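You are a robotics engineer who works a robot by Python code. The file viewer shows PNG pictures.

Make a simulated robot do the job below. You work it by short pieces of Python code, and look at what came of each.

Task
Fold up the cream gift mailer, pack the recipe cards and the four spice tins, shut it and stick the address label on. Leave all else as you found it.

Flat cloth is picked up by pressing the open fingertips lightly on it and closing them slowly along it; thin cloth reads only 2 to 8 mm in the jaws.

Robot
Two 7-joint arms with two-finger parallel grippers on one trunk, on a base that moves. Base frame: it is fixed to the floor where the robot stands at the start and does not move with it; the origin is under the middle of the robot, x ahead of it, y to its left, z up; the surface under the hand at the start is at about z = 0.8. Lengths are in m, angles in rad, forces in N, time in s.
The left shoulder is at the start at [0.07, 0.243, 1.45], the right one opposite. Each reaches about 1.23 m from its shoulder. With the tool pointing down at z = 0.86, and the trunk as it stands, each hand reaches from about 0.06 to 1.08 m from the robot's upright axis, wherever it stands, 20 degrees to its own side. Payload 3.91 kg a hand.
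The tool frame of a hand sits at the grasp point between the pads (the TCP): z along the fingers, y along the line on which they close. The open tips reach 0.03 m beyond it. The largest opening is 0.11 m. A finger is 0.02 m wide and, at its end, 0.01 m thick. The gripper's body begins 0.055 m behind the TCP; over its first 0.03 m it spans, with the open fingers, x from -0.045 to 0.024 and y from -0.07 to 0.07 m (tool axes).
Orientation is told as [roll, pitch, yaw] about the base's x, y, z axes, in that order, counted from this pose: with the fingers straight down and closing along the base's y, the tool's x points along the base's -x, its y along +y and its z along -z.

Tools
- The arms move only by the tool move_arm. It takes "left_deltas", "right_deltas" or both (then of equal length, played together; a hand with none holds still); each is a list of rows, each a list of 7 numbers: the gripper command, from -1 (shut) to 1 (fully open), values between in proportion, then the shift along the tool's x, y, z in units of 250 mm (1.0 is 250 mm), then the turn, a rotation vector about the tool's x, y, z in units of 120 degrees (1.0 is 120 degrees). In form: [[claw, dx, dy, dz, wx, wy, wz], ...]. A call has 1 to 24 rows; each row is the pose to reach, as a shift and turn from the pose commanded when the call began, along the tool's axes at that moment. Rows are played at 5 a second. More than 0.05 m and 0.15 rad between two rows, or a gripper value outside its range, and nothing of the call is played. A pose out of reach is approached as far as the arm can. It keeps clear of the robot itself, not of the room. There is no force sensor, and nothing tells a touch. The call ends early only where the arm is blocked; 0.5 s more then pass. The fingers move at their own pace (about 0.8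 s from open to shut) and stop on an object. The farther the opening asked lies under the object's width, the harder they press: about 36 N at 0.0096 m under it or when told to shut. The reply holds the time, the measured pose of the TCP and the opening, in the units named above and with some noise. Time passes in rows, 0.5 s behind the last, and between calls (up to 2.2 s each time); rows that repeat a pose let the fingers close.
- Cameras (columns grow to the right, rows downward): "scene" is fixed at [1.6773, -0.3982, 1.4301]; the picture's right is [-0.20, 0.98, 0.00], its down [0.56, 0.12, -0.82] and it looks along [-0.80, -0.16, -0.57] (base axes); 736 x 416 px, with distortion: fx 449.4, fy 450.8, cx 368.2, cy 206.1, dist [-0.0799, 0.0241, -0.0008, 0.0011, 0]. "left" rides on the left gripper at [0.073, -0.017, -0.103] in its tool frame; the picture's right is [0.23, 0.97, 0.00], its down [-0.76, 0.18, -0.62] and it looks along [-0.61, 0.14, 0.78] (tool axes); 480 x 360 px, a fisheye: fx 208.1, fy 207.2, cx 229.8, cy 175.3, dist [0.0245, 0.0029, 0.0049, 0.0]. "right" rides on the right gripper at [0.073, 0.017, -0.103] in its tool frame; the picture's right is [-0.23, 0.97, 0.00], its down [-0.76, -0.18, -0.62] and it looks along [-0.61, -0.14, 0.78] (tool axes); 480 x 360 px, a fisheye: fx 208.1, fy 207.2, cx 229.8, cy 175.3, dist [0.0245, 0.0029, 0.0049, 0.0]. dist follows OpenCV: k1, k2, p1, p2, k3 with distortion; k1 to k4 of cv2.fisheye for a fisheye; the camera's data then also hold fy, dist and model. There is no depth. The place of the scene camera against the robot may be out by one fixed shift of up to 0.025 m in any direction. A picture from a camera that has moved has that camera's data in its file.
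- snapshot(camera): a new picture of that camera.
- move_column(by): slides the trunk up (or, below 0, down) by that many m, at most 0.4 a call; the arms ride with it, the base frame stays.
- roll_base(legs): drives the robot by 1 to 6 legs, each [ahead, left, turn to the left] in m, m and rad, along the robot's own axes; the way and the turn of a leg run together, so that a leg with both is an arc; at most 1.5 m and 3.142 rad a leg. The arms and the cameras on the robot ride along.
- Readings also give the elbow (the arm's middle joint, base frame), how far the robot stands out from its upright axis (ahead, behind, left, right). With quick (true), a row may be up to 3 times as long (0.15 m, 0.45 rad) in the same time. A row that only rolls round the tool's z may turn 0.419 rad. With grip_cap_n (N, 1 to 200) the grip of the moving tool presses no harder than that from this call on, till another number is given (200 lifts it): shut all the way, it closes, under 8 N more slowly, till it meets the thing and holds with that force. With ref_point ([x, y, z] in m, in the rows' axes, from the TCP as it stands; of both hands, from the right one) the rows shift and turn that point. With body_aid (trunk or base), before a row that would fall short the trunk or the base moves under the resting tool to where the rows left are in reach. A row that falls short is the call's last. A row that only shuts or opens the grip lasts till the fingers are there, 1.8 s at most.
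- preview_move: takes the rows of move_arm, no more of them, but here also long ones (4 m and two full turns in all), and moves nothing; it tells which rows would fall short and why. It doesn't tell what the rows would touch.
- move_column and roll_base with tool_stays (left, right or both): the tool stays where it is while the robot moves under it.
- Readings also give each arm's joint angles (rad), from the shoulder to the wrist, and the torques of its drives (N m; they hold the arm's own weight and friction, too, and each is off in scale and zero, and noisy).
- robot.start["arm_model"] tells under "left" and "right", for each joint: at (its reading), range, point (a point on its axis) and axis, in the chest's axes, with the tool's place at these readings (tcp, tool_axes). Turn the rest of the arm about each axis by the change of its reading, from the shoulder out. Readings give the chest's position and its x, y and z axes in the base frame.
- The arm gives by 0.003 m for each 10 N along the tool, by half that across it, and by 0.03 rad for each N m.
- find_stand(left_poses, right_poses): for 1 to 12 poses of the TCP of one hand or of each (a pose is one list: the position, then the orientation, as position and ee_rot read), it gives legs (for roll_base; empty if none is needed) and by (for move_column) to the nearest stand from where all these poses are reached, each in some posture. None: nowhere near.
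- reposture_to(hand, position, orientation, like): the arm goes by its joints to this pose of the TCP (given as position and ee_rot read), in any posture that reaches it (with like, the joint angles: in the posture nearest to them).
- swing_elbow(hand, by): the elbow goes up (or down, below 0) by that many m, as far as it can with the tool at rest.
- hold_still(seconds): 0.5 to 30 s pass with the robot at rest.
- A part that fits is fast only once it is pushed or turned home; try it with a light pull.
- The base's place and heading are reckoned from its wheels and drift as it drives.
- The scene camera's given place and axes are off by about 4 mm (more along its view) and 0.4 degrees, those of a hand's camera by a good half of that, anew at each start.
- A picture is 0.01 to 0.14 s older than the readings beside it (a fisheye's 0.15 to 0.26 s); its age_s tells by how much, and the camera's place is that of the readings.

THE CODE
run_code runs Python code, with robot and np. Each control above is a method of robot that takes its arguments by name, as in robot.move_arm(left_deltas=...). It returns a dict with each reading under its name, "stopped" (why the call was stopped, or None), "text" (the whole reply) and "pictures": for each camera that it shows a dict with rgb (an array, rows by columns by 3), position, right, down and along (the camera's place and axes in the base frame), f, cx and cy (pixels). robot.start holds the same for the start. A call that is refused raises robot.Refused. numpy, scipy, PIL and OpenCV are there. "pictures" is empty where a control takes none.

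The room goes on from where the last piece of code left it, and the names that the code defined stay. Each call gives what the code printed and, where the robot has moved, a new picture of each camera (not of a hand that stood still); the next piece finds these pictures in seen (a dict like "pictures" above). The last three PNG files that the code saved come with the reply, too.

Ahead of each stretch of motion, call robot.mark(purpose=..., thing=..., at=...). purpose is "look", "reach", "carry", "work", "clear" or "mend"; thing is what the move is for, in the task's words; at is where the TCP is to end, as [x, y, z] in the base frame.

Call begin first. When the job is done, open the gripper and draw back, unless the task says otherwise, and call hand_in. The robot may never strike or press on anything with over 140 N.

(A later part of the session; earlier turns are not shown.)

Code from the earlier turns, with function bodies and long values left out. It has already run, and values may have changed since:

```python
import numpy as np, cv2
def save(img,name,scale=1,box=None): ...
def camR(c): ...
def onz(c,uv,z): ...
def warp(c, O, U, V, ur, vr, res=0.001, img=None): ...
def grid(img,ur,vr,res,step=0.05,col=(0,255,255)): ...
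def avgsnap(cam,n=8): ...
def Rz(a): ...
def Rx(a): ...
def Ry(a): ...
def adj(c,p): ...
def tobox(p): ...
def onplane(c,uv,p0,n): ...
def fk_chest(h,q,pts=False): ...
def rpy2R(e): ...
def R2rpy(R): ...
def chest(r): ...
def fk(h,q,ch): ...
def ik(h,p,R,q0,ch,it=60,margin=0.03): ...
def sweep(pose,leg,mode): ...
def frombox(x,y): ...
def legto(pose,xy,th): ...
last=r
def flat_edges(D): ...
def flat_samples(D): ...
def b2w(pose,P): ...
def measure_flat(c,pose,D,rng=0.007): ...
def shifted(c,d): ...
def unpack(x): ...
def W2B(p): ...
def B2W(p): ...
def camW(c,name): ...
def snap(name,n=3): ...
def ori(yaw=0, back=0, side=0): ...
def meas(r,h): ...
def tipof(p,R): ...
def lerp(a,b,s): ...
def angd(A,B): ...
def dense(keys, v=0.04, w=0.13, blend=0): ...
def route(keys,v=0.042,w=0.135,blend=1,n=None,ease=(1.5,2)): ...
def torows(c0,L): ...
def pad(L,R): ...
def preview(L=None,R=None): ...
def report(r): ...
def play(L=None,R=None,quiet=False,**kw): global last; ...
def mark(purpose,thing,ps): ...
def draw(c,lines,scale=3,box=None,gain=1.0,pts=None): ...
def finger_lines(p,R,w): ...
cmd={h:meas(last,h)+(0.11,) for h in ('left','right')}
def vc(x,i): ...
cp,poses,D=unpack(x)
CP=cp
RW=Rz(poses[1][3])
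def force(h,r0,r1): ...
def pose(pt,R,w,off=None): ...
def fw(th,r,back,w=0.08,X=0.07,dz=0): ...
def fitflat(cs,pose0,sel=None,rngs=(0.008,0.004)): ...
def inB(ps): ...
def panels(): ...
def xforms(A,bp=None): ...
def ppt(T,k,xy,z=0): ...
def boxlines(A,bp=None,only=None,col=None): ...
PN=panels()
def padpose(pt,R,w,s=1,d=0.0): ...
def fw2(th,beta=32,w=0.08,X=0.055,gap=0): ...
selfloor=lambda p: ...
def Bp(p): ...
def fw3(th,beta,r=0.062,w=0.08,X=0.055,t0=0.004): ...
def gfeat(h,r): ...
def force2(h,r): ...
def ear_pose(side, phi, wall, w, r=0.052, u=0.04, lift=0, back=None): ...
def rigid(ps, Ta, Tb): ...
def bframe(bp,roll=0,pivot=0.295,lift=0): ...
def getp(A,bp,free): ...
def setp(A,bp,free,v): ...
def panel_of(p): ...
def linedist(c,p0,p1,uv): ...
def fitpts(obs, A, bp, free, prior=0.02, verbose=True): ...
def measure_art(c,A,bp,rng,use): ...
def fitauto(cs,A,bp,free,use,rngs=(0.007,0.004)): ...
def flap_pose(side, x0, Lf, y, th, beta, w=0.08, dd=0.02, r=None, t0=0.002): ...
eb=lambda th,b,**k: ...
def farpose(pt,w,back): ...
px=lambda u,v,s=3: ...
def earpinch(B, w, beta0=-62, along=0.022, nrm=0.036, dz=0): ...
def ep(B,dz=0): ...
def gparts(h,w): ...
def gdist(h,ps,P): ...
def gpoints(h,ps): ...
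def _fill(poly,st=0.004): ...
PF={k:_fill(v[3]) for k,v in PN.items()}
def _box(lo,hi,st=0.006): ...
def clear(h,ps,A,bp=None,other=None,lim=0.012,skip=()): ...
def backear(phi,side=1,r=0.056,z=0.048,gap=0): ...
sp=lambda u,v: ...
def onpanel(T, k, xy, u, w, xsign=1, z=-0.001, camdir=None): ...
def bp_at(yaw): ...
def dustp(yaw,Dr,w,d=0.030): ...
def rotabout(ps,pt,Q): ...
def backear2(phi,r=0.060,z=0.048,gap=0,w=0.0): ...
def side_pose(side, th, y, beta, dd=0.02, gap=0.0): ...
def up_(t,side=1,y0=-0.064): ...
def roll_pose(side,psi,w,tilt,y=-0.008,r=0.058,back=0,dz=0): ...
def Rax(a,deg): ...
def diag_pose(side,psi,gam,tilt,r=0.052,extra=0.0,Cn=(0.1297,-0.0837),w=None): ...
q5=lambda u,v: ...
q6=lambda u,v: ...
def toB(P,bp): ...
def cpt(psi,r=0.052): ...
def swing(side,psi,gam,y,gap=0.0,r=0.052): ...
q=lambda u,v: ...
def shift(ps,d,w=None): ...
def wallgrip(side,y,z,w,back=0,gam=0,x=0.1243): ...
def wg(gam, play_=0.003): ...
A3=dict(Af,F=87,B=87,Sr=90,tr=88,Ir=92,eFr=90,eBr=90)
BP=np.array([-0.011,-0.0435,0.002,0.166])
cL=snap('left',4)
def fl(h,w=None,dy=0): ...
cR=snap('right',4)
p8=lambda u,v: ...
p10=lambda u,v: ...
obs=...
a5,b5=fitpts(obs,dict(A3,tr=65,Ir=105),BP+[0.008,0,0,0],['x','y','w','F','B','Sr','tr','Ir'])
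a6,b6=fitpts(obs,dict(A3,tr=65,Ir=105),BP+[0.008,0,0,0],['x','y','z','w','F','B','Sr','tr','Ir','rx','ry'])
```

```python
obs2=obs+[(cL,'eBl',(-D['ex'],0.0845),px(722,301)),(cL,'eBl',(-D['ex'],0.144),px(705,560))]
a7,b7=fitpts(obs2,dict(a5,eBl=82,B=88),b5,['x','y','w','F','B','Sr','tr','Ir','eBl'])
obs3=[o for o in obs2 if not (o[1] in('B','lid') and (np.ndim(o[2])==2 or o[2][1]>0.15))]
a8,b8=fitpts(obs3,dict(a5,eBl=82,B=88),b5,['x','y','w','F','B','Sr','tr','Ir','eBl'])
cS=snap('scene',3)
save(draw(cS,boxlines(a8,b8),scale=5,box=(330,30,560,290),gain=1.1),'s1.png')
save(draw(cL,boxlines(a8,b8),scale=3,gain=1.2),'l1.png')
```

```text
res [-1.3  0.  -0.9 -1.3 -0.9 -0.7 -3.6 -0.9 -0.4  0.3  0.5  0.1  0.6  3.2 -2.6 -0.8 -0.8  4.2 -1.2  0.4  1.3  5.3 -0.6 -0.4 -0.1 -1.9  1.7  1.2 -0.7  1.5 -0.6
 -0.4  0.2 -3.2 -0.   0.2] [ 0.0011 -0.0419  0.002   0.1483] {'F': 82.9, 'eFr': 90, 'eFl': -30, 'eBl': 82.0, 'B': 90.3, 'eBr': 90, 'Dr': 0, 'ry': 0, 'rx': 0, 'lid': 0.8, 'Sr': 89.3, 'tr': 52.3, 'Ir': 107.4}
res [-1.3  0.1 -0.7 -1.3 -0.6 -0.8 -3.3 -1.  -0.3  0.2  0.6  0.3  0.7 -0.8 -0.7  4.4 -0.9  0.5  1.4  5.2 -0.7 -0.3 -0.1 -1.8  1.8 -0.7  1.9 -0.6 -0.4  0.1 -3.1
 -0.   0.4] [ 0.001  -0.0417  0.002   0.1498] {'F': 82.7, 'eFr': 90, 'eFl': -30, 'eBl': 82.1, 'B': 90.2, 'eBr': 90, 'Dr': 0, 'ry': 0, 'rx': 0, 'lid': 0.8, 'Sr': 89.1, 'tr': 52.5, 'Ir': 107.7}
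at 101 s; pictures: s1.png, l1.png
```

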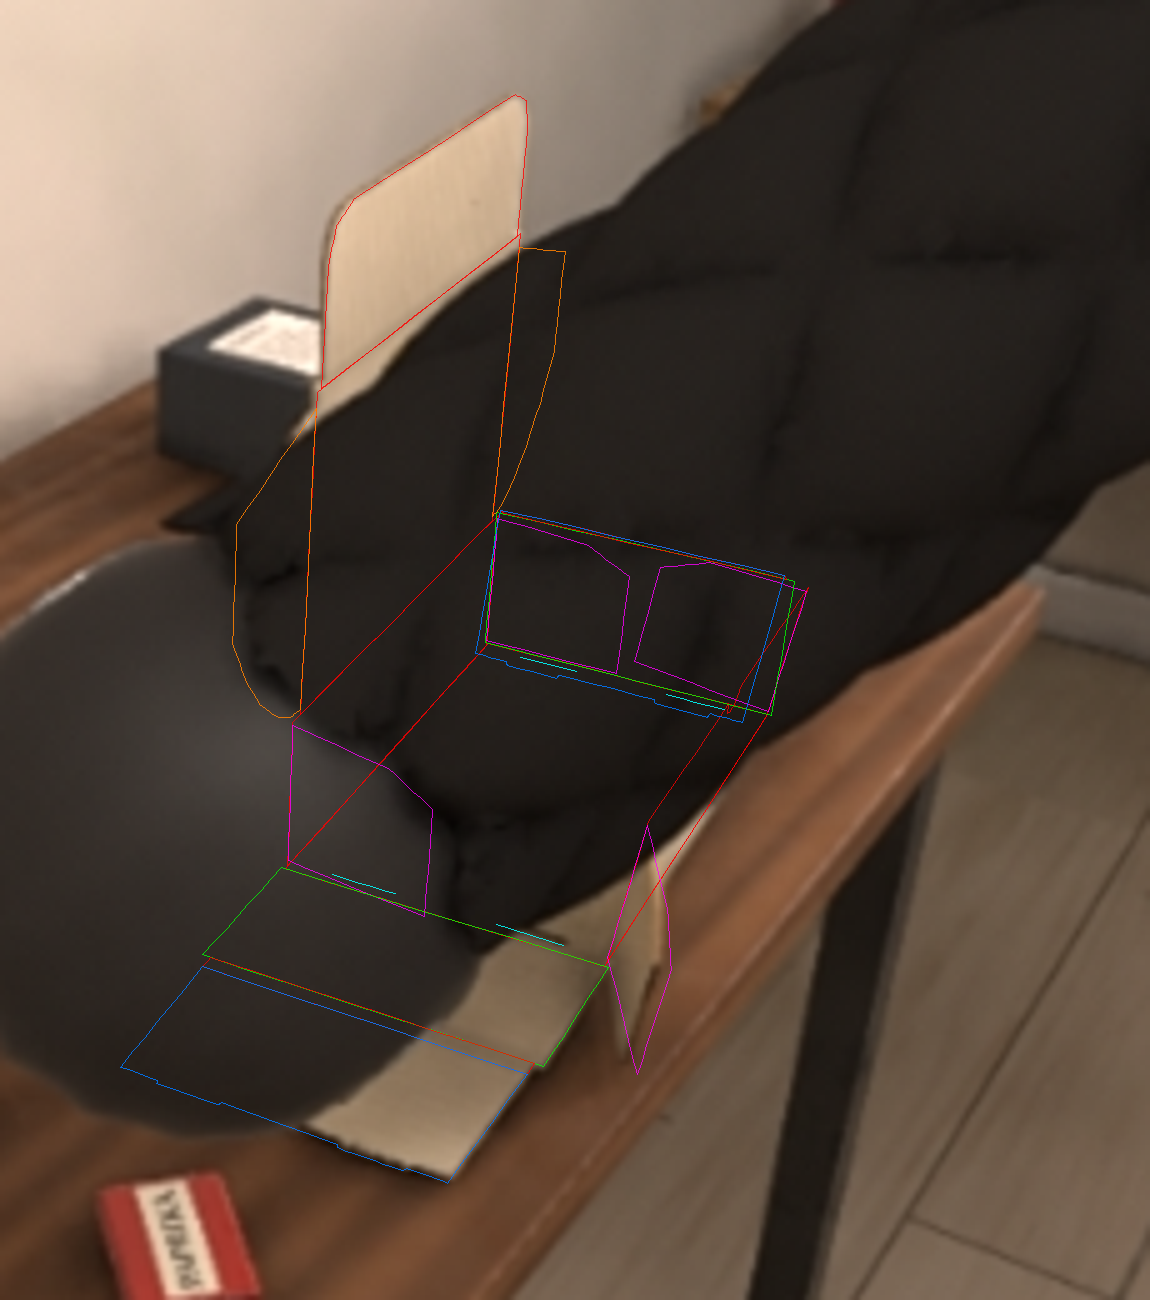

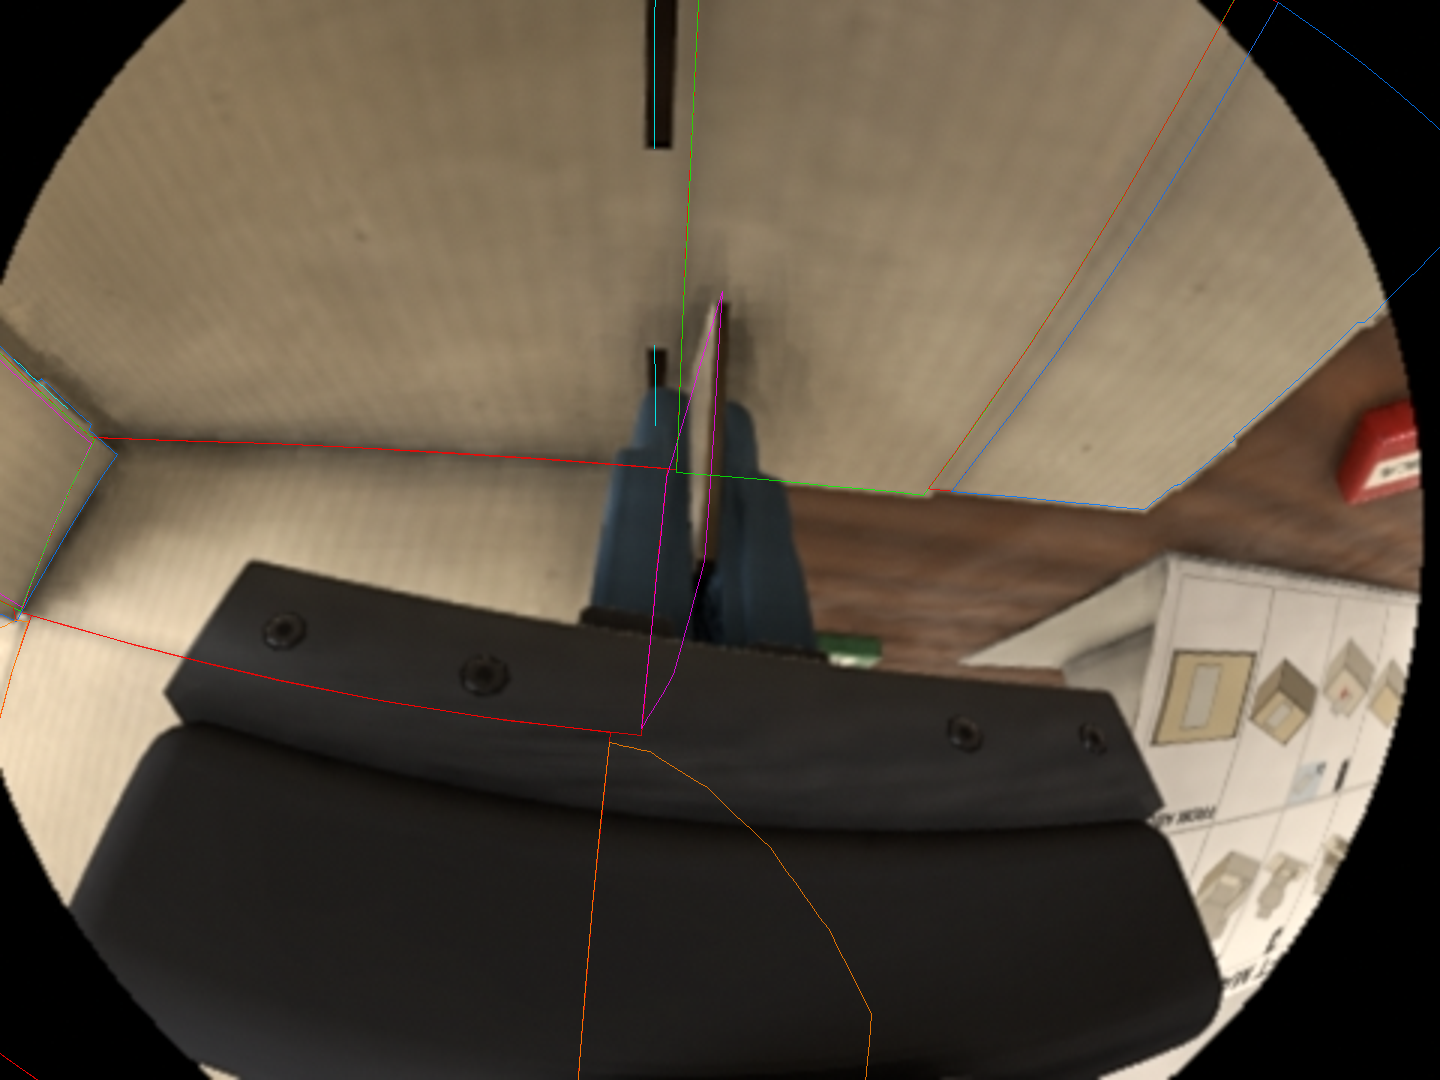

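```python
BP=b8.copy(); A8=dict(a8)
def dg(psi,extra=0.002,r=0.052,dz=0): return shift(diag_pose(1,psi,48,0,r=r,extra=extra),[0,0,dz])
k0=cmd['right']; k1=dg(142,0.010)
rows=[lerp(k0,k1,s) for s in (0.1,0.3,0.53,0.77,1.0)]
ws=[0.052,0.062,0.070,0.076,k1[2]]
rows=[shift(k,[0,0,0],w) for k,w in zip(rows,ws)]
pv=k0
for k,psi in zip(rows,(158,152,148,144,142)):
    print(round(k[2],4),round(angd(pv[1],k[1]),3),toB(tipof(k[0],k[1]),BP).round(4),clear('right',k,dict(A8,Ir=psi-52),BP,cmd['left'])); pv=k
# search for the left hand's pressing pose
Ap=dict(A8,F=87,B=85,Sr=90,tr=70,Ir=110,eBl=93); Rg=dg(180,0.002)
def mind(h,ps,A,other,skip=()):
    T=xforms(A,BP); O={k:ppt(T,k,PF[k]) for k in PN if k not in skip}; O['other']=gpoints('left' if h=='right' else 'right',other)
    d={k:min(gdist(h,ps,P).items(),key=lambda x:x[1]) for k,P in O.items()}; return sorted([(round(v[1]*1000),k,v[0]) for k,v in d.items()])[:3]
for yaw in (0,-30,-60,-90):
  for side in (-25,-35,-45):
    for back in (0,):
      for y in (0.01,0.03):
        ps=inB(pose([0.126,y,0.089],ori(yaw,back,side),0.0))
        print(yaw,side,back,y,mind('left',ps,Ap,Rg,skip=('Sr','tr','Ir','eBr','eFr')))
```

```text
0.052 0.059 [[ 0.1138 -0.0612  0.0267]] ['F/fin- 6', 'eFr/fin- 6', 'Sr/fin- 5', 'tr/fin- 6', 'Ir/tip+ 7']
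0.062 0.119 [[ 0.1128 -0.0609  0.0299]] ['F/fin- 8', 'eFr/fin- 8', 'Sr/tip- 8', 'tr/fin- 10', 'Ir/tip+ 5']
0.07 0.137 [[ 0.1115 -0.0606  0.0337]] ['F/fin- 8', 'eFr/fin- 8', 'Sr/tip- 9', 'tr/fin- 12', 'Ir/tip+ 4']
0.076 0.143 [[ 0.1098 -0.0602  0.0378]] ['F/fin- 7', 'eFr/fin- 8', 'Sr/tip- 10', 'Ir/tip+ 2']
0.0807 0.137 [[ 0.1081 -0.0597  0.0419]] ['F/fin- 6', 'eFr/fin- 6', 'Sr/fin- 10', 'Ir/tip+ 1']
0 -25 0 0.01 [(-15, 'other', 'cam'), (39, 'lid', 'mot'), (41, 'Dr', 'mot')]
0 -25 0 0.03 [(-14, 'other', 'cam'), (19, 'lid', 'mot'), (21, 'Dr', 'mot')]
0 -35 0 0.01 [(-6, 'other', 'cam'), (38, 'lid', 'mot'), (45, 'Dr', 'mot')]
0 -35 0 0.03 [(0, 'other', 'cam'), (18, 'lid', 'mot'), (25, 'T', 'ball')]
0 -45 0 0.01 [(0, 'other', 'cam'), (37, 'lid', 'mot'), (43, 'T', 'ball')]
0 -45 0 0.03 [(9, 'other', 'cam'), (17, 'lid', 'mot'), (23, 'T', 'ball')]
-30 -25 0 0.01 [(-7, 'other', 'rail'), (30, 'lid', 'body'), (41, 'Dr', 'mot')]
-30 -25 0 0.03 [(3, 'other', 'rail'), (10, 'lid', 'body'), (21, 'T', 'neck')]
-30 -35 0 0.01 [(-3, 'other', 'rail'), (29, 'lid', 'body'), (41, 'T', 'neck')]
-30 -35 0 0.03 [(2, 'other', 'rail'), (9, 'lid', 'body'), (22, 'T', 'neck')]
-30 -45 0 0.01 [(-3, 'other', 'rail'), (28, 'lid', 'body'), (43, 'T', 'ball')]
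-30 -45 0 0.03 [(2, 'other', 'rail'), (8, 'lid', 'body'), (23, 'T', 'ball')]
-60 -25 0 0.01 [(-8, 'other', 'rail'), (20, 'lid', 'body'), (36, 'T', 'body')]
-60 -25 0 0.03 [(-4, 'other', 'rail'), (0, 'lid', 'body'), (21, 'T', 'neck')]
-60 -35 0 0.01 [(-8, 'other', 'rail'), (19, 'lid', 'body'), (41, 'T', 'neck')]
-60 -35 0 0.03 [(-5, 'other', 'rail'), (-1, 'lid', 'body'), (21, 'T', 'neck')]
-60 -45 0 0.01 [(-9, 'other', 'rail'), (18, 'lid', 'body'), (42, 'T', 'neck')]
-60 -45 0 0.03 [(-1, 'lid', 'body'), (2, 'other', 'rail'), (23, 'T', 'ball')]
-90 -25 0 0.01 [(-9, 'other', 'rail'), (24, 'lid', 'rail'), (25, 'Dr', 'rail')]
-90 -25 0 0.03 [(-4, 'other', 'rail'), (4, 'lid', 'rail'), (7, 'Dr', 'rail')]
-90 -35 0 0.01 [(-8, 'other', 'rail'), (23, 'lid', 'rail'), (31, 'Dr', 'rail')]
-90 -35 0 0.03 [(-4, 'other', 'rail'), (3, 'lid', 'rail'), (20, 'Dr', 'rail')]
-90 -45 0 0.01 [(-6, 'other', 'rail'), (22, 'lid', 'rail'), (41, 'Dr', 'rail')]
-90 -45 0 0.03 [(2, 'lid', 'rail'), (3, 'other', 'rail'), (23, 'T', 'ball')]
at 101 s; pictures: none, as the robot has not moved
```

```python
T=xforms(Ap,BP); OB={k:ppt(T,k,PF[k]) for k in PN if k not in ('Sr','tr','Ir','eBr','eFr')}; 
OB['other']=gpoints('right',Rg); Pall=np.vstack([v[::3] if k!='other' else v for k,v in OB.items()])
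res=[]
for yaw in (-180,-150,-120,-90,-60,-30,0,20,40,60,90):
  for side in (-40,-50,-60,-70):
    for zr in (-20,-10,0,10,20):
      for y in (0.02,0.035,0.05,0.06):
        ps=inB(pose([0.126,y,0.091],Rz(np.radians(zr))@ori(yaw,0,side),0.0))
        d=gdist('left',ps,Pall); res.append((round(min(d.values())*1000),yaw,side,zr,y,min(d,key=d.get)))
res.sort(reverse=True); print(res[:25]); 
for s in (-40,-50): print([x for x in res if x[2]==s][:6])
```

```text
[(23, 0, -70, 0, 0.02, 'fin-'), (22, 20, -70, 0, 0.02, 'mot'), (20, 20, -60, 0, 0.02, 'cam'), (18, 20, -70, 10, 0.035, 'cam'), (18, 0, -60, 0, 0.02, 'cam'), (15, 40, -70, 10, 0.02, 'rail'), (14, 40, -60, 0, 0.02, 'body'), (14, 40, -70, 10, 0.035, 'rail'), (14, 40, -70, 0, 0.02, 'body'), (13, 40, -60, 10, 0.035, 'rail'), (13, 40, -70, 20, 0.05, 'rail'), (13, 0, -70, 10, 0.035, 'cam'), (12, 0, -50, 0, 0.035, 'mot'), (12, -30, -70, 20, 0.06, 'rail'), (12, -30, -70, 0, 0.02, 'rail'), (11, 0, -60, 0, 0.035, 'mot'), (10, 90, -70, 0, 0.02, 'rail'), (10, 40, -60, 20, 0.05, 'rail'), (10, 20, -60, 10, 0.035, 'cam'), (10, 0, -40, -10, 0.02, 'ball'), (10, 0, -50, 0, 0.02, 'cam'), (10, 0, -60, 10, 0.05, 'mot'), (10, 0, -60, 10, 0.035, 'cam'), (10, 0, -70, 10, 0.05, 'mot'), (10, 0, -70, 0, 0.035, 'mot')]
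[(10, 0, -40, -10, 0.02, 'ball'), (5, 0, -40, 0, 0.035, 'cam'), (5, -30, -40, 10, 0.05, 'mot'), (4, -30, -40, 0, 0.035, 'body'), (3, 60, -40, 0, 0.02, 'cam'), (3, -150, -40, 20, 0.05, 'cam')]
[(12, 0, -50, 0, 0.035, 'mot'), (10, 0, -50, 0, 0.02, 'cam'), (9, 20, -50, 0, 0.035, 'mot'), (7, 60, -50, 0, 0.02, 'rail'), (7, 0, -50, 10, 0.05, 'cam'), (7, -120, -50, 0, 0.02, 'rail')]
at 101 s; pictures: none, as the robot has not moved
```

```python
rows2=rows+[dg(142,0.005),dg(143,0.001),dg(148,0.001),dg(153,0.001)]
print([round(k[2],4) for k in rows2])
Lk=rotabout(cmd['left'],Bp([0,D['fy'],0.002]),Rax(Rz(BP[3])@[1,0,0],-2.5))
print(tipof(*cmd['left'][:2]),tipof(*Lk[:2]))
L=[lerp(cmd['left'],Lk,0.5),Lk]
mark('mend','right inner wall of the mailer',rows2[-1])
r=play(L,rows2)
print(force2('right',r),force2('left',r))
cR=snap('right',4); cL=snap('left',3)
A2=dict(A8,F=87,B=87.5,Sr=90,tr=58,Ir=95)
save(draw(cR,boxlines(A2,BP,only=['floor','F','Sr','tr','Ir','eFr','B']),scale=4,box=(120,30,420,240),gain=1.4),'r1.png')
save(draw(cL,boxlines(A2,BP),scale=2.5,gain=1.2),'l1.png')
```

```text
[0.052, 0.062, 0.07, 0.076, np.float64(0.0807), np.float64(0.0757), np.float64(0.0707), np.float64(0.0654), np.float64(0.0597)]
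[-0.136  -0.0217  0.0167] [-0.1361 -0.021   0.0184]
left tip [-0.1367 -0.0224  0.0194] err mm [-1.5 -1.7  0.8] rot [ 0.5 -2.   0.4] w 0.0028 elb [-0.58 -0.27  0.38] 
   q [0.768, 0.869, -1.599, 2.098, 0.356, -1.239, 1.401] tq [34.8, 6.6, 15.43, 18.39, 0.35, -1.11, -0.91]
right tip [ 0.1189 -0.0849  0.039 ] err mm [0.7 0.7 1.5] rot [-0.1 -0.5  0.1] w 0.06 elb [ 0.6  -0.13  0.37] 
   q [0.888, 0.695, -1.667, 2.094, 0.834, -1.41, 2.225] tq [33.9, 7.84, 11.5, 10.73, 0.02, 0.36, 0.04]
t 103.1 stopped None chest [ 0.061 -0.559  0.649] {"left joints allow a turn about the tool's z of": [5.061, -2.967], "right joints allow a turn about the tool's z of": [1.92, -5.76]}
[ 1.  -0.3  1.7] [-0.9  0.2  4.7]
at 103 s; pictures: scene, right, r1.png, l1.png
```

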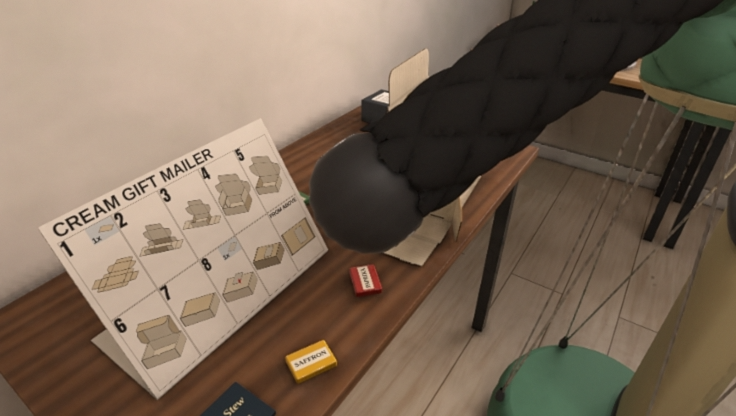

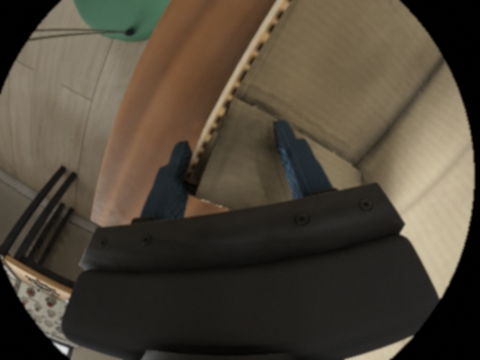

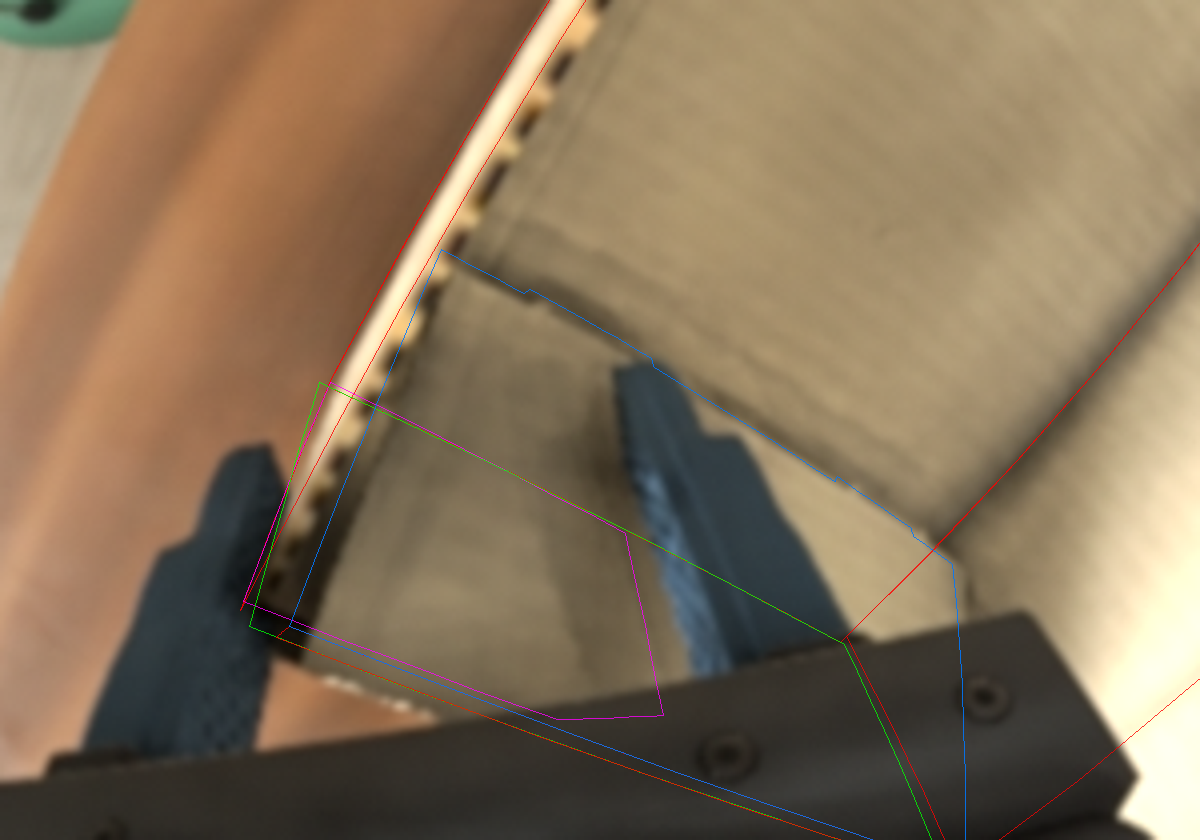

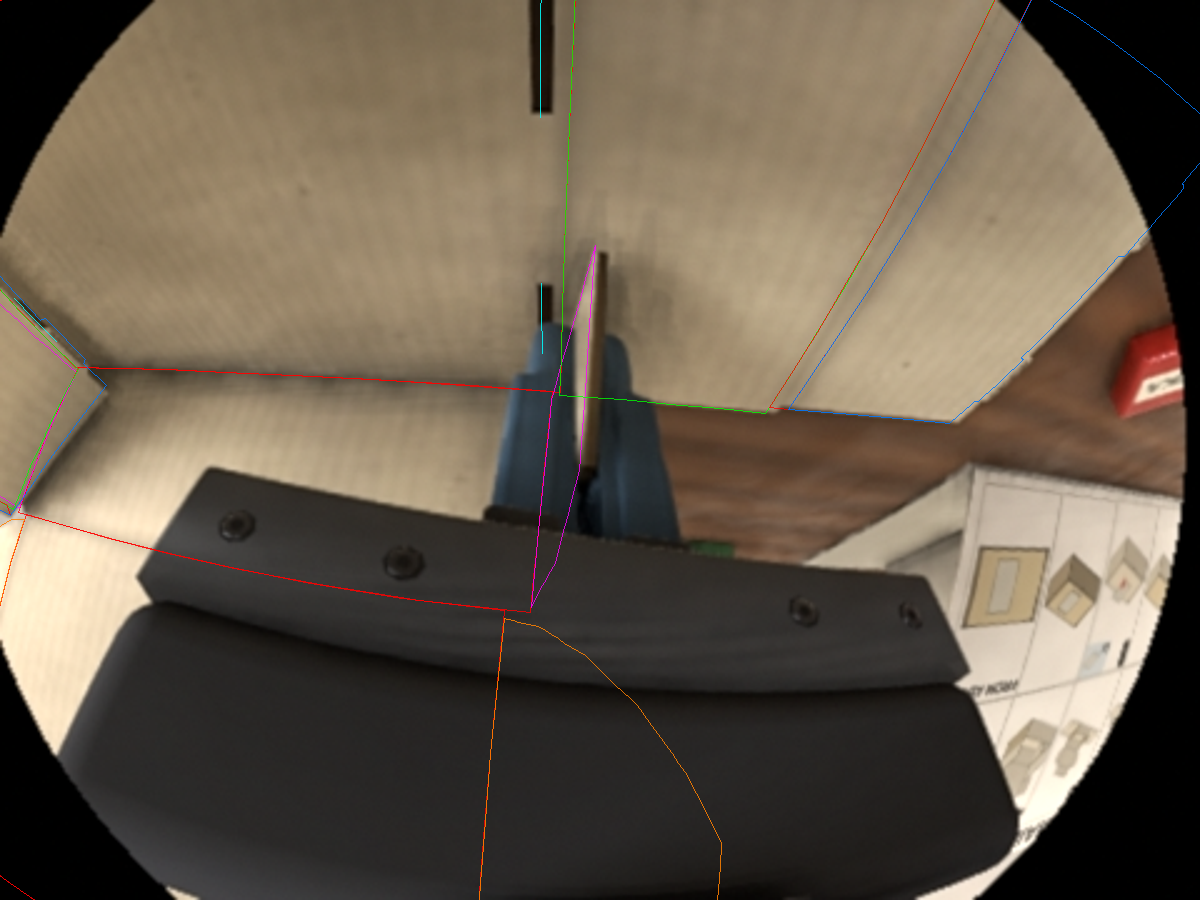

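```python
cR=snap('right',8)
save(np.clip(cR['rgb']/255,0,1)**0.55*330,'r2.png',10,(160,130,260,230))
p4=lambda u,v:np.array([u/4+120-0.5,v/4+30-0.5])
obs=[(cL,'floor',(-D['slx'],-0.026),px(542,113,2.5)),(cL,'floor',(-D['slx'],0.026),px(545,284,2.5)),(cL,'Il',(-D['si'],0.076),px(956,422,2.5)),(cL,'Sl',(-D['so'],0.0832),px(772,414,2.5)),(cL,'Ir',(D['si'],0.076),px(106,392,2.5)),
 (cR,'Ir',(D['si']+0.002,-0.057),p4(538,298)),(cR,'Ir',(D['st'],-0.079),p4(303,665)),(cR,'F',(D['wx'],-D['fw']),p4(258,605)),(cR,'F',((0,-D['fw']),(D['wx'],-D['fw'])),p4(562,66)),(cR,'floor',((0,0.080),(0.1,0.080)),p4(1100,375)),(cR,'F',((0,-D['fy']),(D['wx'],-D['fy'])),p4(550,0)),(cR,'Ir',((D['st'],-0.079),(D['st'],0.079)),p4(420,712))]
a9,b9=fitpts(obs,A2,BP,['x','y','w','F','Sr','tr','Ir'],prior=0.2)
cc=dict(cR,rgb=np.clip(cR['rgb']/255,0,1)**0.55*330)
save(draw(cc,boxlines(a9,b9,only=['floor','F','Sr','tr','Ir','eFr','B'])+fl('right',0.062),scale=10,box=(160,130,260,230)),'r1.png')
```

```text
res [ 0.7  1.   0.4 -0.5 -0.1 -0.3 -0.1 -1.   0.5  0.8  0.2  1.  -3.4 -0.6 -0.5  3.   0.  -1.3  1.4  0.4] [-0.0002 -0.0409  0.002   0.1615] {'F': 87.0, 'eFr': 90, 'eFl': -30, 'eBl': 82.1, 'B': 87.5, 'eBr': 90, 'Dr': 0, 'ry': 0, 'rx': 0, 'lid': 0.8, 'Sr': 85.9, 'tr': 56.9, 'Ir': 96.0}
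at 103 s; pictures: r2.png, r1.png
```

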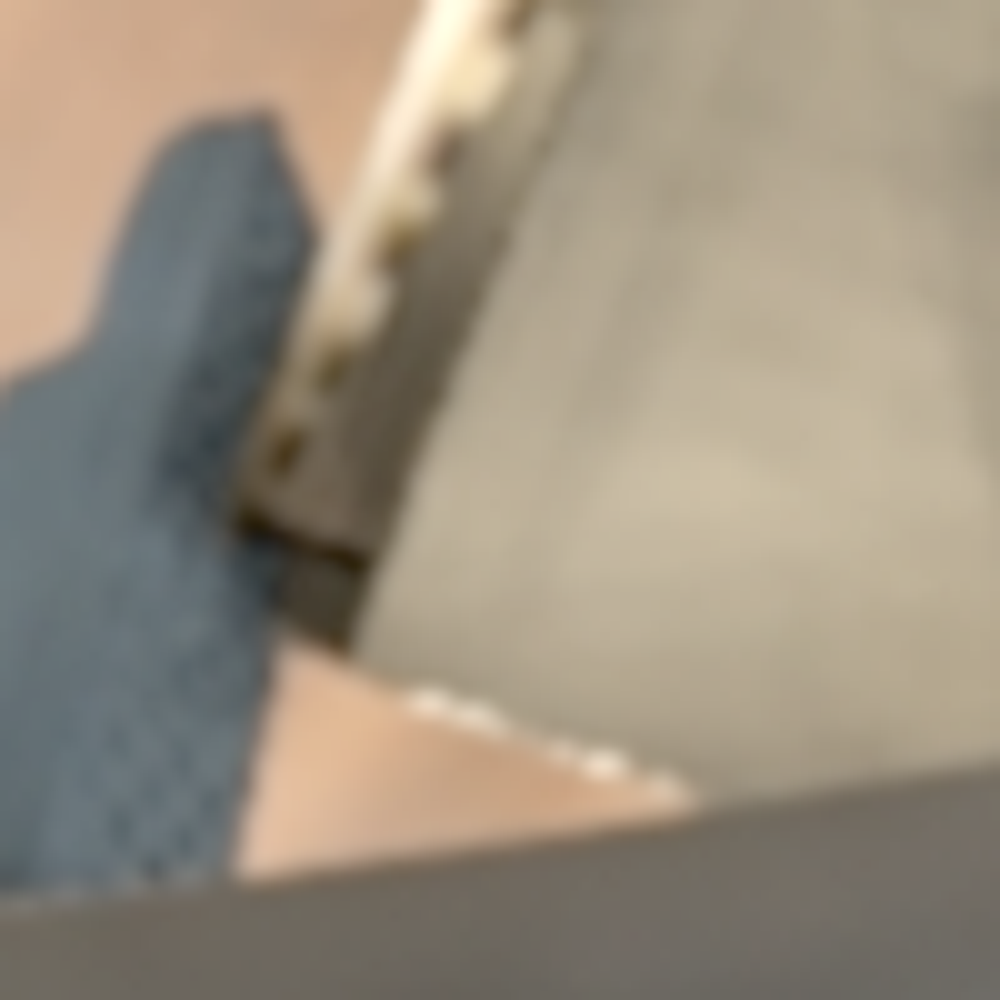

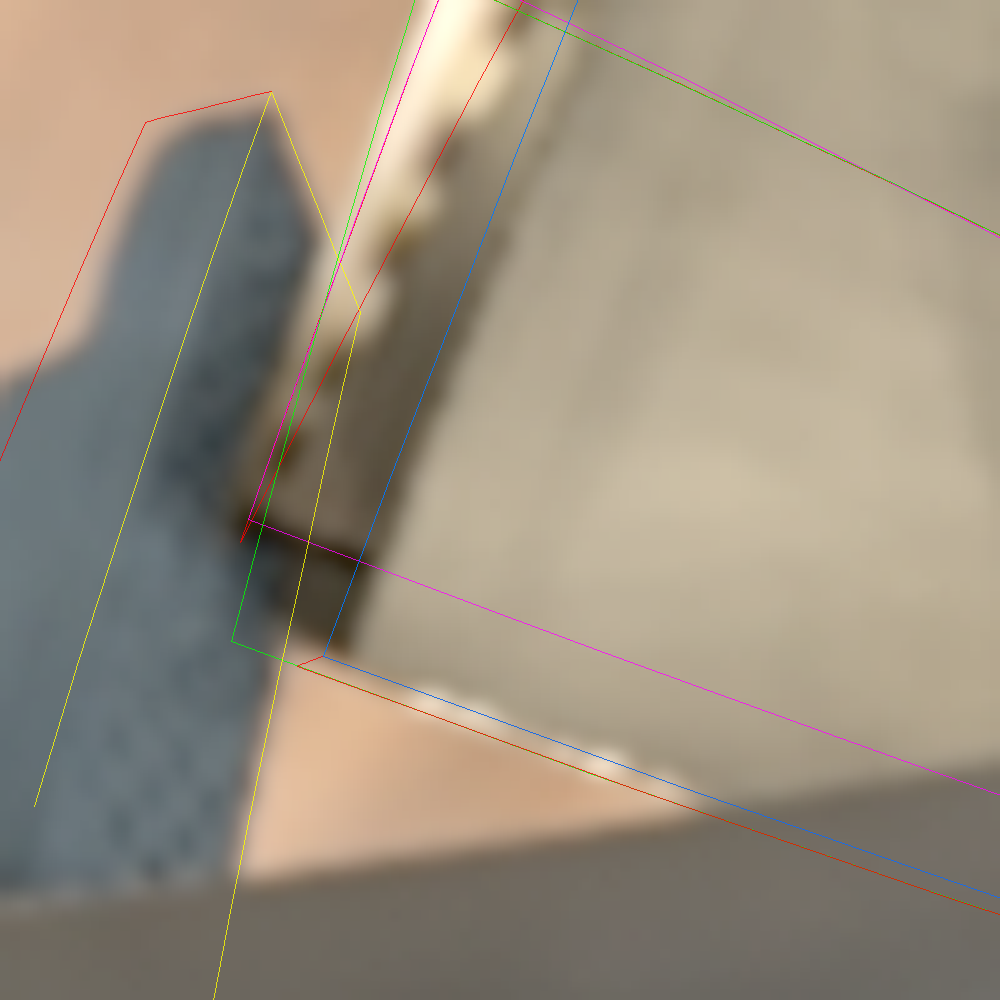

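```python
Rt=cmd['right'][1]; ux=-Rt[:,0]*0.0055; uy=Rt[:,1]
def dg2(psi,extra=0.001,dz=0):
    k=dg(psi,extra,dz=dz); dw=0.0055*np.tan(np.radians(48))   # keep the inner finger on the wall
    return (k[0]+ux+uy*dw/2,k[1],k[2]+dw)
rows=[shift(dg2(153,0.005),-ux*0.6),dg2(153,0.005),dg2(154,0.001)]+[dg2(p) for p in (159,164,169,174,178)]
k=dg2(180); rows+=[shift(k,[0,0,0.001],k[2]-0.004),shift(k,[0,0,0.001],k[2]-0.008)]
print([round(k[2],4) for k in rows])
mark('work','right inner wall of the mailer',rows[-1])
r=play(None,rows)
print(force2('right',r),force2('left',r))
cR=snap('right',6); cL=snap('left',3)
A2=dict(A8,F=87,B=87.5,Sr=90,tr=70,Ir=108)
save(draw(cR,boxlines(A2,b9,only=['floor','F','Sr','tr','Ir','eFr','B']),scale=4,box=(120,30,420,240),gain=1.4),'r1.png')
save(np.clip(cR['rgb']/255,0,1)**0.55*330,'r2.png',8,(170,120,290,230))
save(cL['rgb']*1.5,'l2.png',8,(0,80,90,240))
```

```text
[np.float64(0.0698), np.float64(0.0698), np.float64(0.0646), np.float64(0.0586), np.float64(0.0523), np.float64(0.0458), np.float64(0.0392), np.float64(0.0338), np.float64(0.0271), np.float64(0.0231)]
left tip [-0.1361 -0.0227  0.0195] err mm [-0.9 -1.9  0.9] rot [ 0.5 -2.1  0.3] w 0.0027 elb [-0.58 -0.27  0.38] 
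   q [0.768, 0.869, -1.599, 2.1, 0.356, -1.237, 1.4] tq [34.84, 7.43, 15.48, 17.88, 0.2, -1.19, -0.86]
right tip [ 0.1332 -0.0888  0.0309] err mm [0.5 1.6 0.6] rot [ 0.1 -0.4  0.4] w 0.0243 elb [ 0.61 -0.15  0.37] 
   q [0.873, 0.721, -1.67, 2.1, 0.813, -1.389, 2.21] tq [32.68, 9.37, 11.78, 11.51, 0.28, 0.2, 0.04]
t 105.3 stopped None chest [ 0.061 -0.559  0.649] {"right joints allow a turn about the tool's z of": [1.92, -5.76]}
[-0.   0.7  0.1] [-0.1 -0.4  5. ]
at 105 s; pictures: scene, right, r1.png, r2.png, l2.png
```

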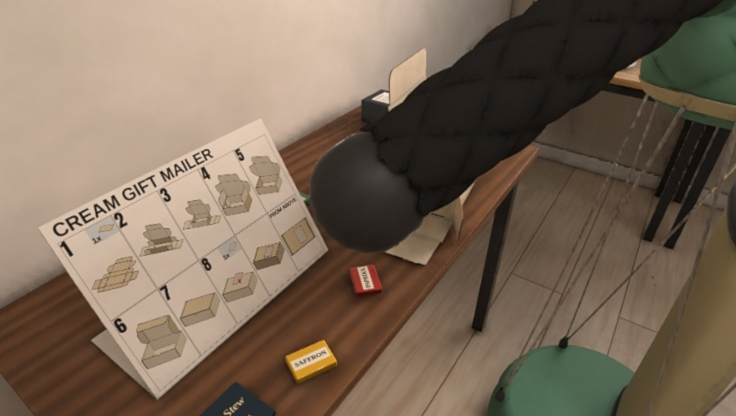

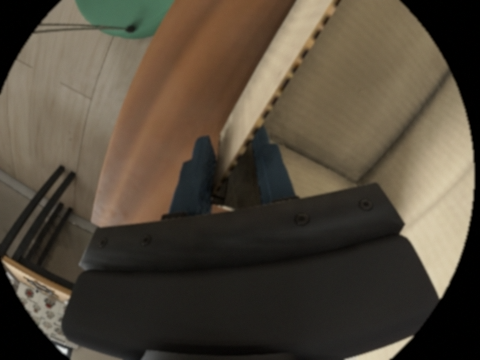

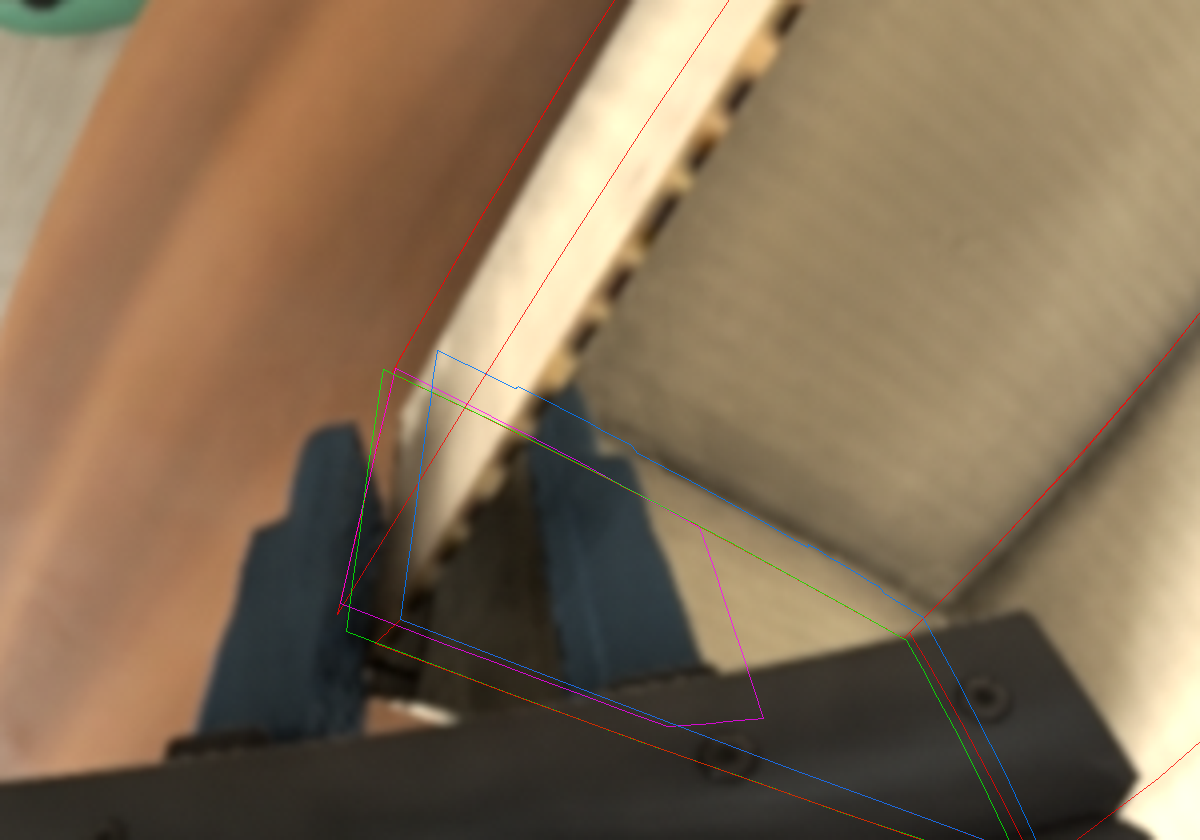

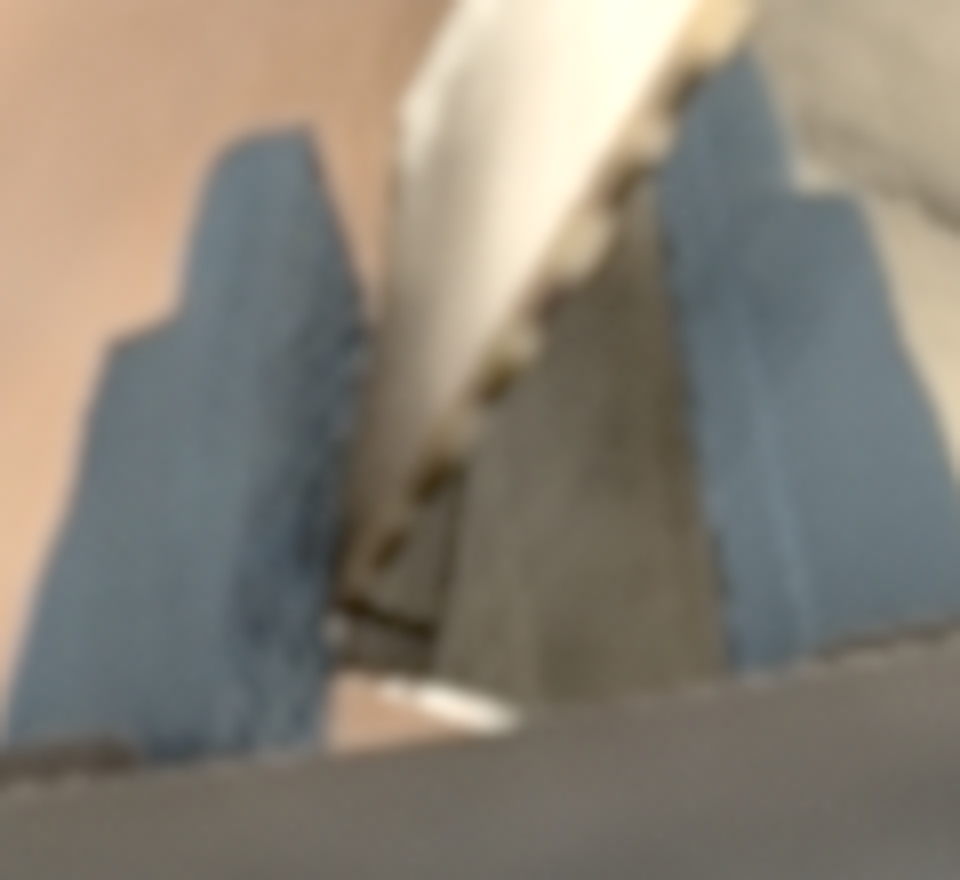

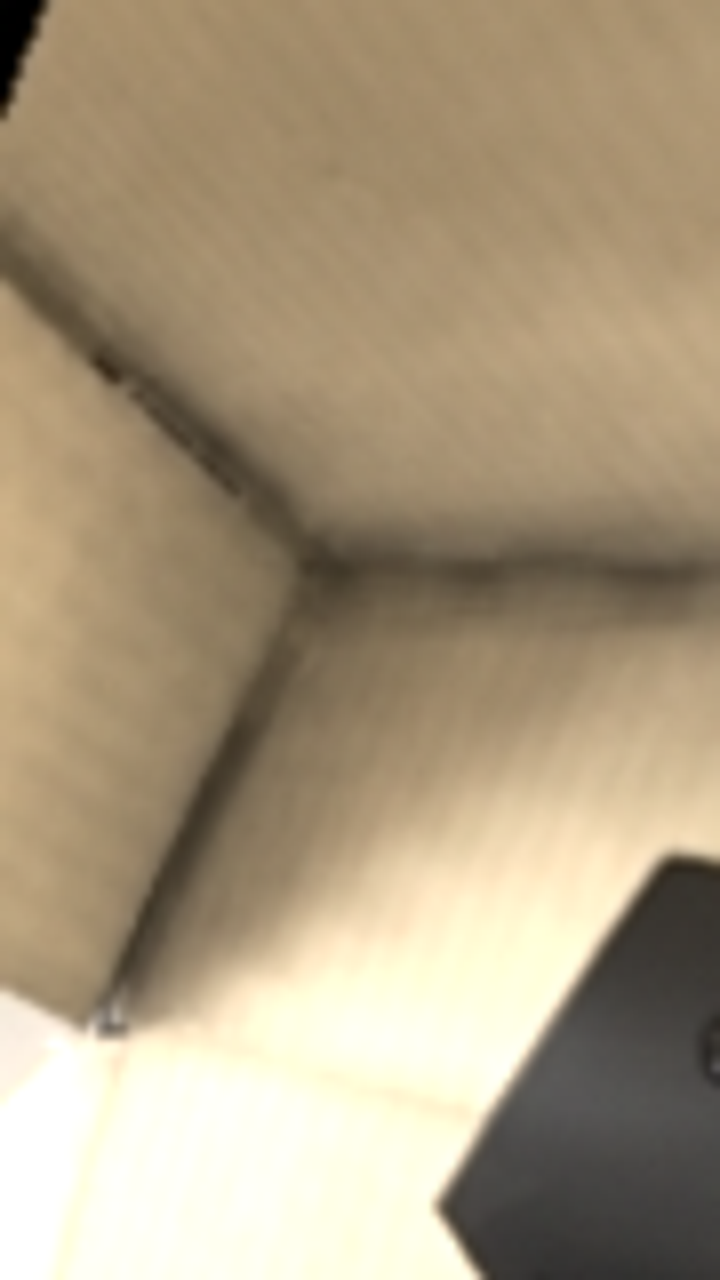

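```python
p8=lambda u,v:np.array([u/8+170-0.5,v/8+120-0.5])
cL=snap('left',4)
save(draw(cL,boxlines(A2,b9),scale=2.5,gain=1.2),'l1.png')
p,R=meas(last,'right')
for nm,uv,z in (('F top',p8(345,600),0.0825),('S top',p8(335,628),0.0825),('F bottom',p8(403,108),0.001),('I top',p8(430,680),0.085)):
    P=onz(cR,uv,z); print(nm,P.round(4),'tool',((P-p)@R).round(4),'b9',toB(P,b9).round(4))
```

```text
F top [ 0.1412 -0.0972  0.0825] tool [ 0.0012 -0.0118 -0.0236] b9 [[ 0.1305 -0.0783  0.0805]]
S top [ 0.1438 -0.0963  0.0825] tool [-0.0012 -0.0132 -0.0235] b9 [[ 0.1332 -0.0777  0.0805]]
F bottom [ 0.1462 -0.093   0.001 ] tool [-0.0047 -0.0126  0.058 ] b9 [[ 0.136  -0.0749 -0.001 ]]
I top [ 0.1418 -0.0898  0.085 ] tool [-0.0049 -0.0076 -0.026 ] b9 [[ 0.1323 -0.0711  0.083 ]]
at 105 s; pictures: l1.png
```

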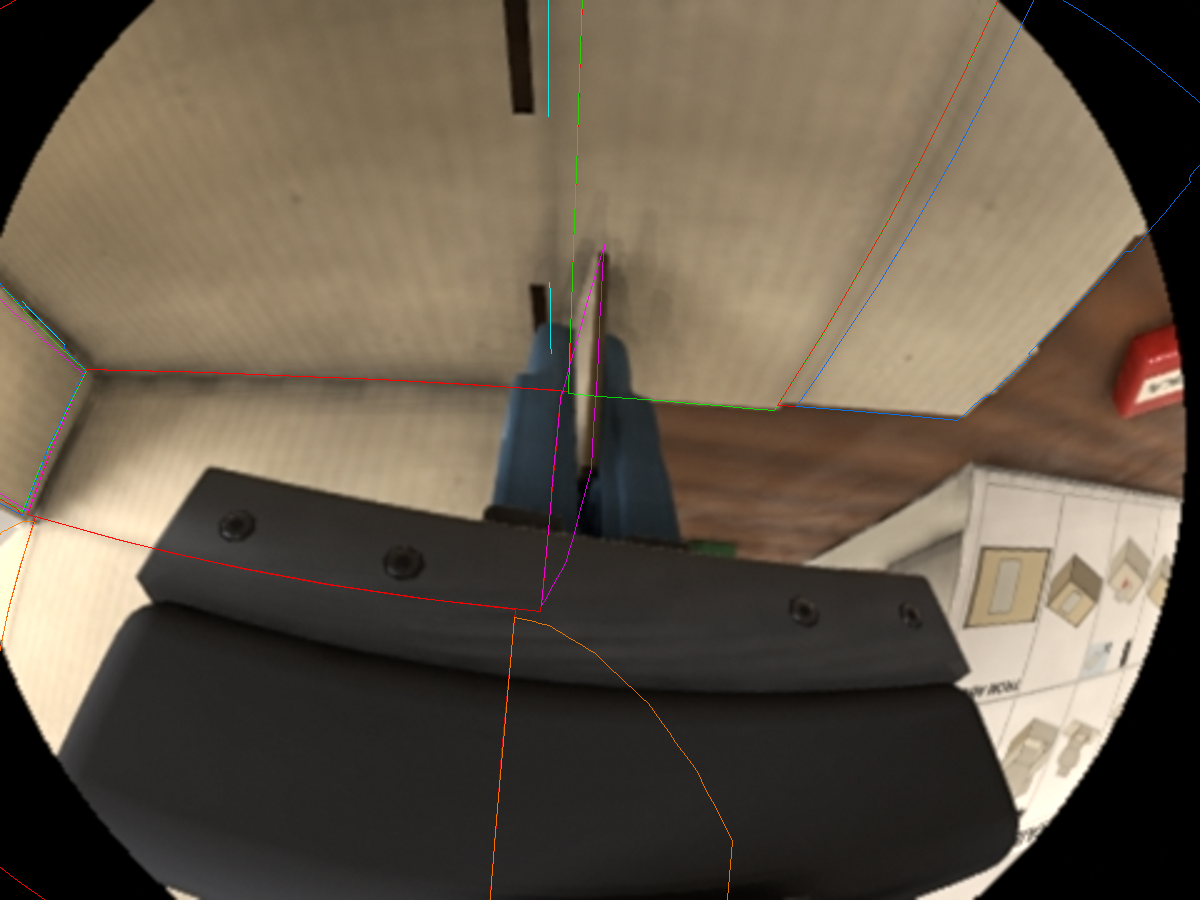

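```python
obs=[(cL,'floor',(-D['slx'],-0.026),px(523,113,2.5)),(cL,'floor',(-D['slx'],0.026),px(538,285,2.5)),(cL,'Il',(-D['si'],0.076),px(962,415,2.5)),(cL,'Sl',(-D['so'],0.0832),px(778,410,2.5)),(cL,'Ir',(D['si'],0.076),px(95,378,2.5)),
 (cR,'F',(D['wx'],-D['fy']),p8(408,112)),(cR,'Ir',(D['st'],-0.079),p8(430,680)),(cR,'F',(D['wx'],-D['fw']),p8(352,600)),(cR,'F',((0,-D['fw']),(D['wx'],-D['fw'])),p4(760,50)),(cR,'floor',((0,0.080),(0.1,0.080)),p4(1100,445)),(cR,'F',((0,-D['fy']),(D['wx'],-D['fy'])),p4(632,0)),(cR,'Ir',((D['st'],-0.079),(D['st'],0.079)),p8(515,715)),(cR,'Ir',(D['si'],0.076),p4(948,610)),(cR,'Sr',(D['so'],-0.0832),p8(338,635))]
a10,b10=fitpts(obs,A2,b9,['x','y','w','F','Sr','tr','Ir'],prior=0.2)
a11,b11=fitpts(obs,A2,b9,['x','y','z','w','F','Sr','tr','Ir','rx','ry'],prior=0.2)
cc=dict(cR,rgb=np.clip(cR['rgb']/255,0,1)**0.55*330)
save(draw(cc,boxlines(a10,b10,only=['floor','F','Sr','tr','Ir','eFr','B'])+fl('right',0.0263),scale=8,box=(170,110,300,230)),'r1.png')
T=xforms(a10,b10); print(((ppt(T,'F',(D['wx'],-D['fw']))-p)@R).round(4),((ppt(T,'Sr',(D['so'],-0.0832))-p)@R).round(4),((ppt(T,'Sr',(D['fx'],-0.0832))-p)@R).round(4))
```

```text
res [ 1.2  0.2  0.1 -1.9 -0.2 -0.7 -2.1 -1.6  0.2  1.5  1.9 -4.1 -0.5 -0.8 -1.3  1.8  0.3 -0.2  1.5  1.4  0.7  2.5 -0.6  2.6] [ 0.0034 -0.0375  0.002   0.1904] {'F': 87.7, 'eFr': 90, 'eFl': -30, 'eBl': 82.1, 'B': 87.5, 'eBr': 90, 'Dr': 0, 'ry': 0, 'rx': 0, 'lid': 0.8, 'Sr': 88.7, 'tr': 52.5, 'Ir': 119.7}
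res [ 0.6  0.2 -0.1 -1.7  0.9  0.8 -1.7 -0.8  0.9  0.4  1.6 -4.6 -0.6 -0.5 -1.5  1.7  0.4 -1.3  1.   1.1  0.3  1.2 -0.3  1.8] [ 0.0035 -0.0378  0.0016  0.1918] {'F': 87.6, 'eFr': 90, 'eFl': -30, 'eBl': 82.1, 'B': 87.5, 'eBr': 90, 'Dr': 0, 'ry': 0.6, 'rx': -0.4, 'lid': 0.8, 'Sr': 89.0, 'tr': 47.9, 'Ir': 123.7}
[ 0.0001 -0.0123 -0.0238] [-0.0042 -0.0143 -0.023 ] [-0.0023 -0.0128  0.057 ]
at 105 s; pictures: r1.png
```

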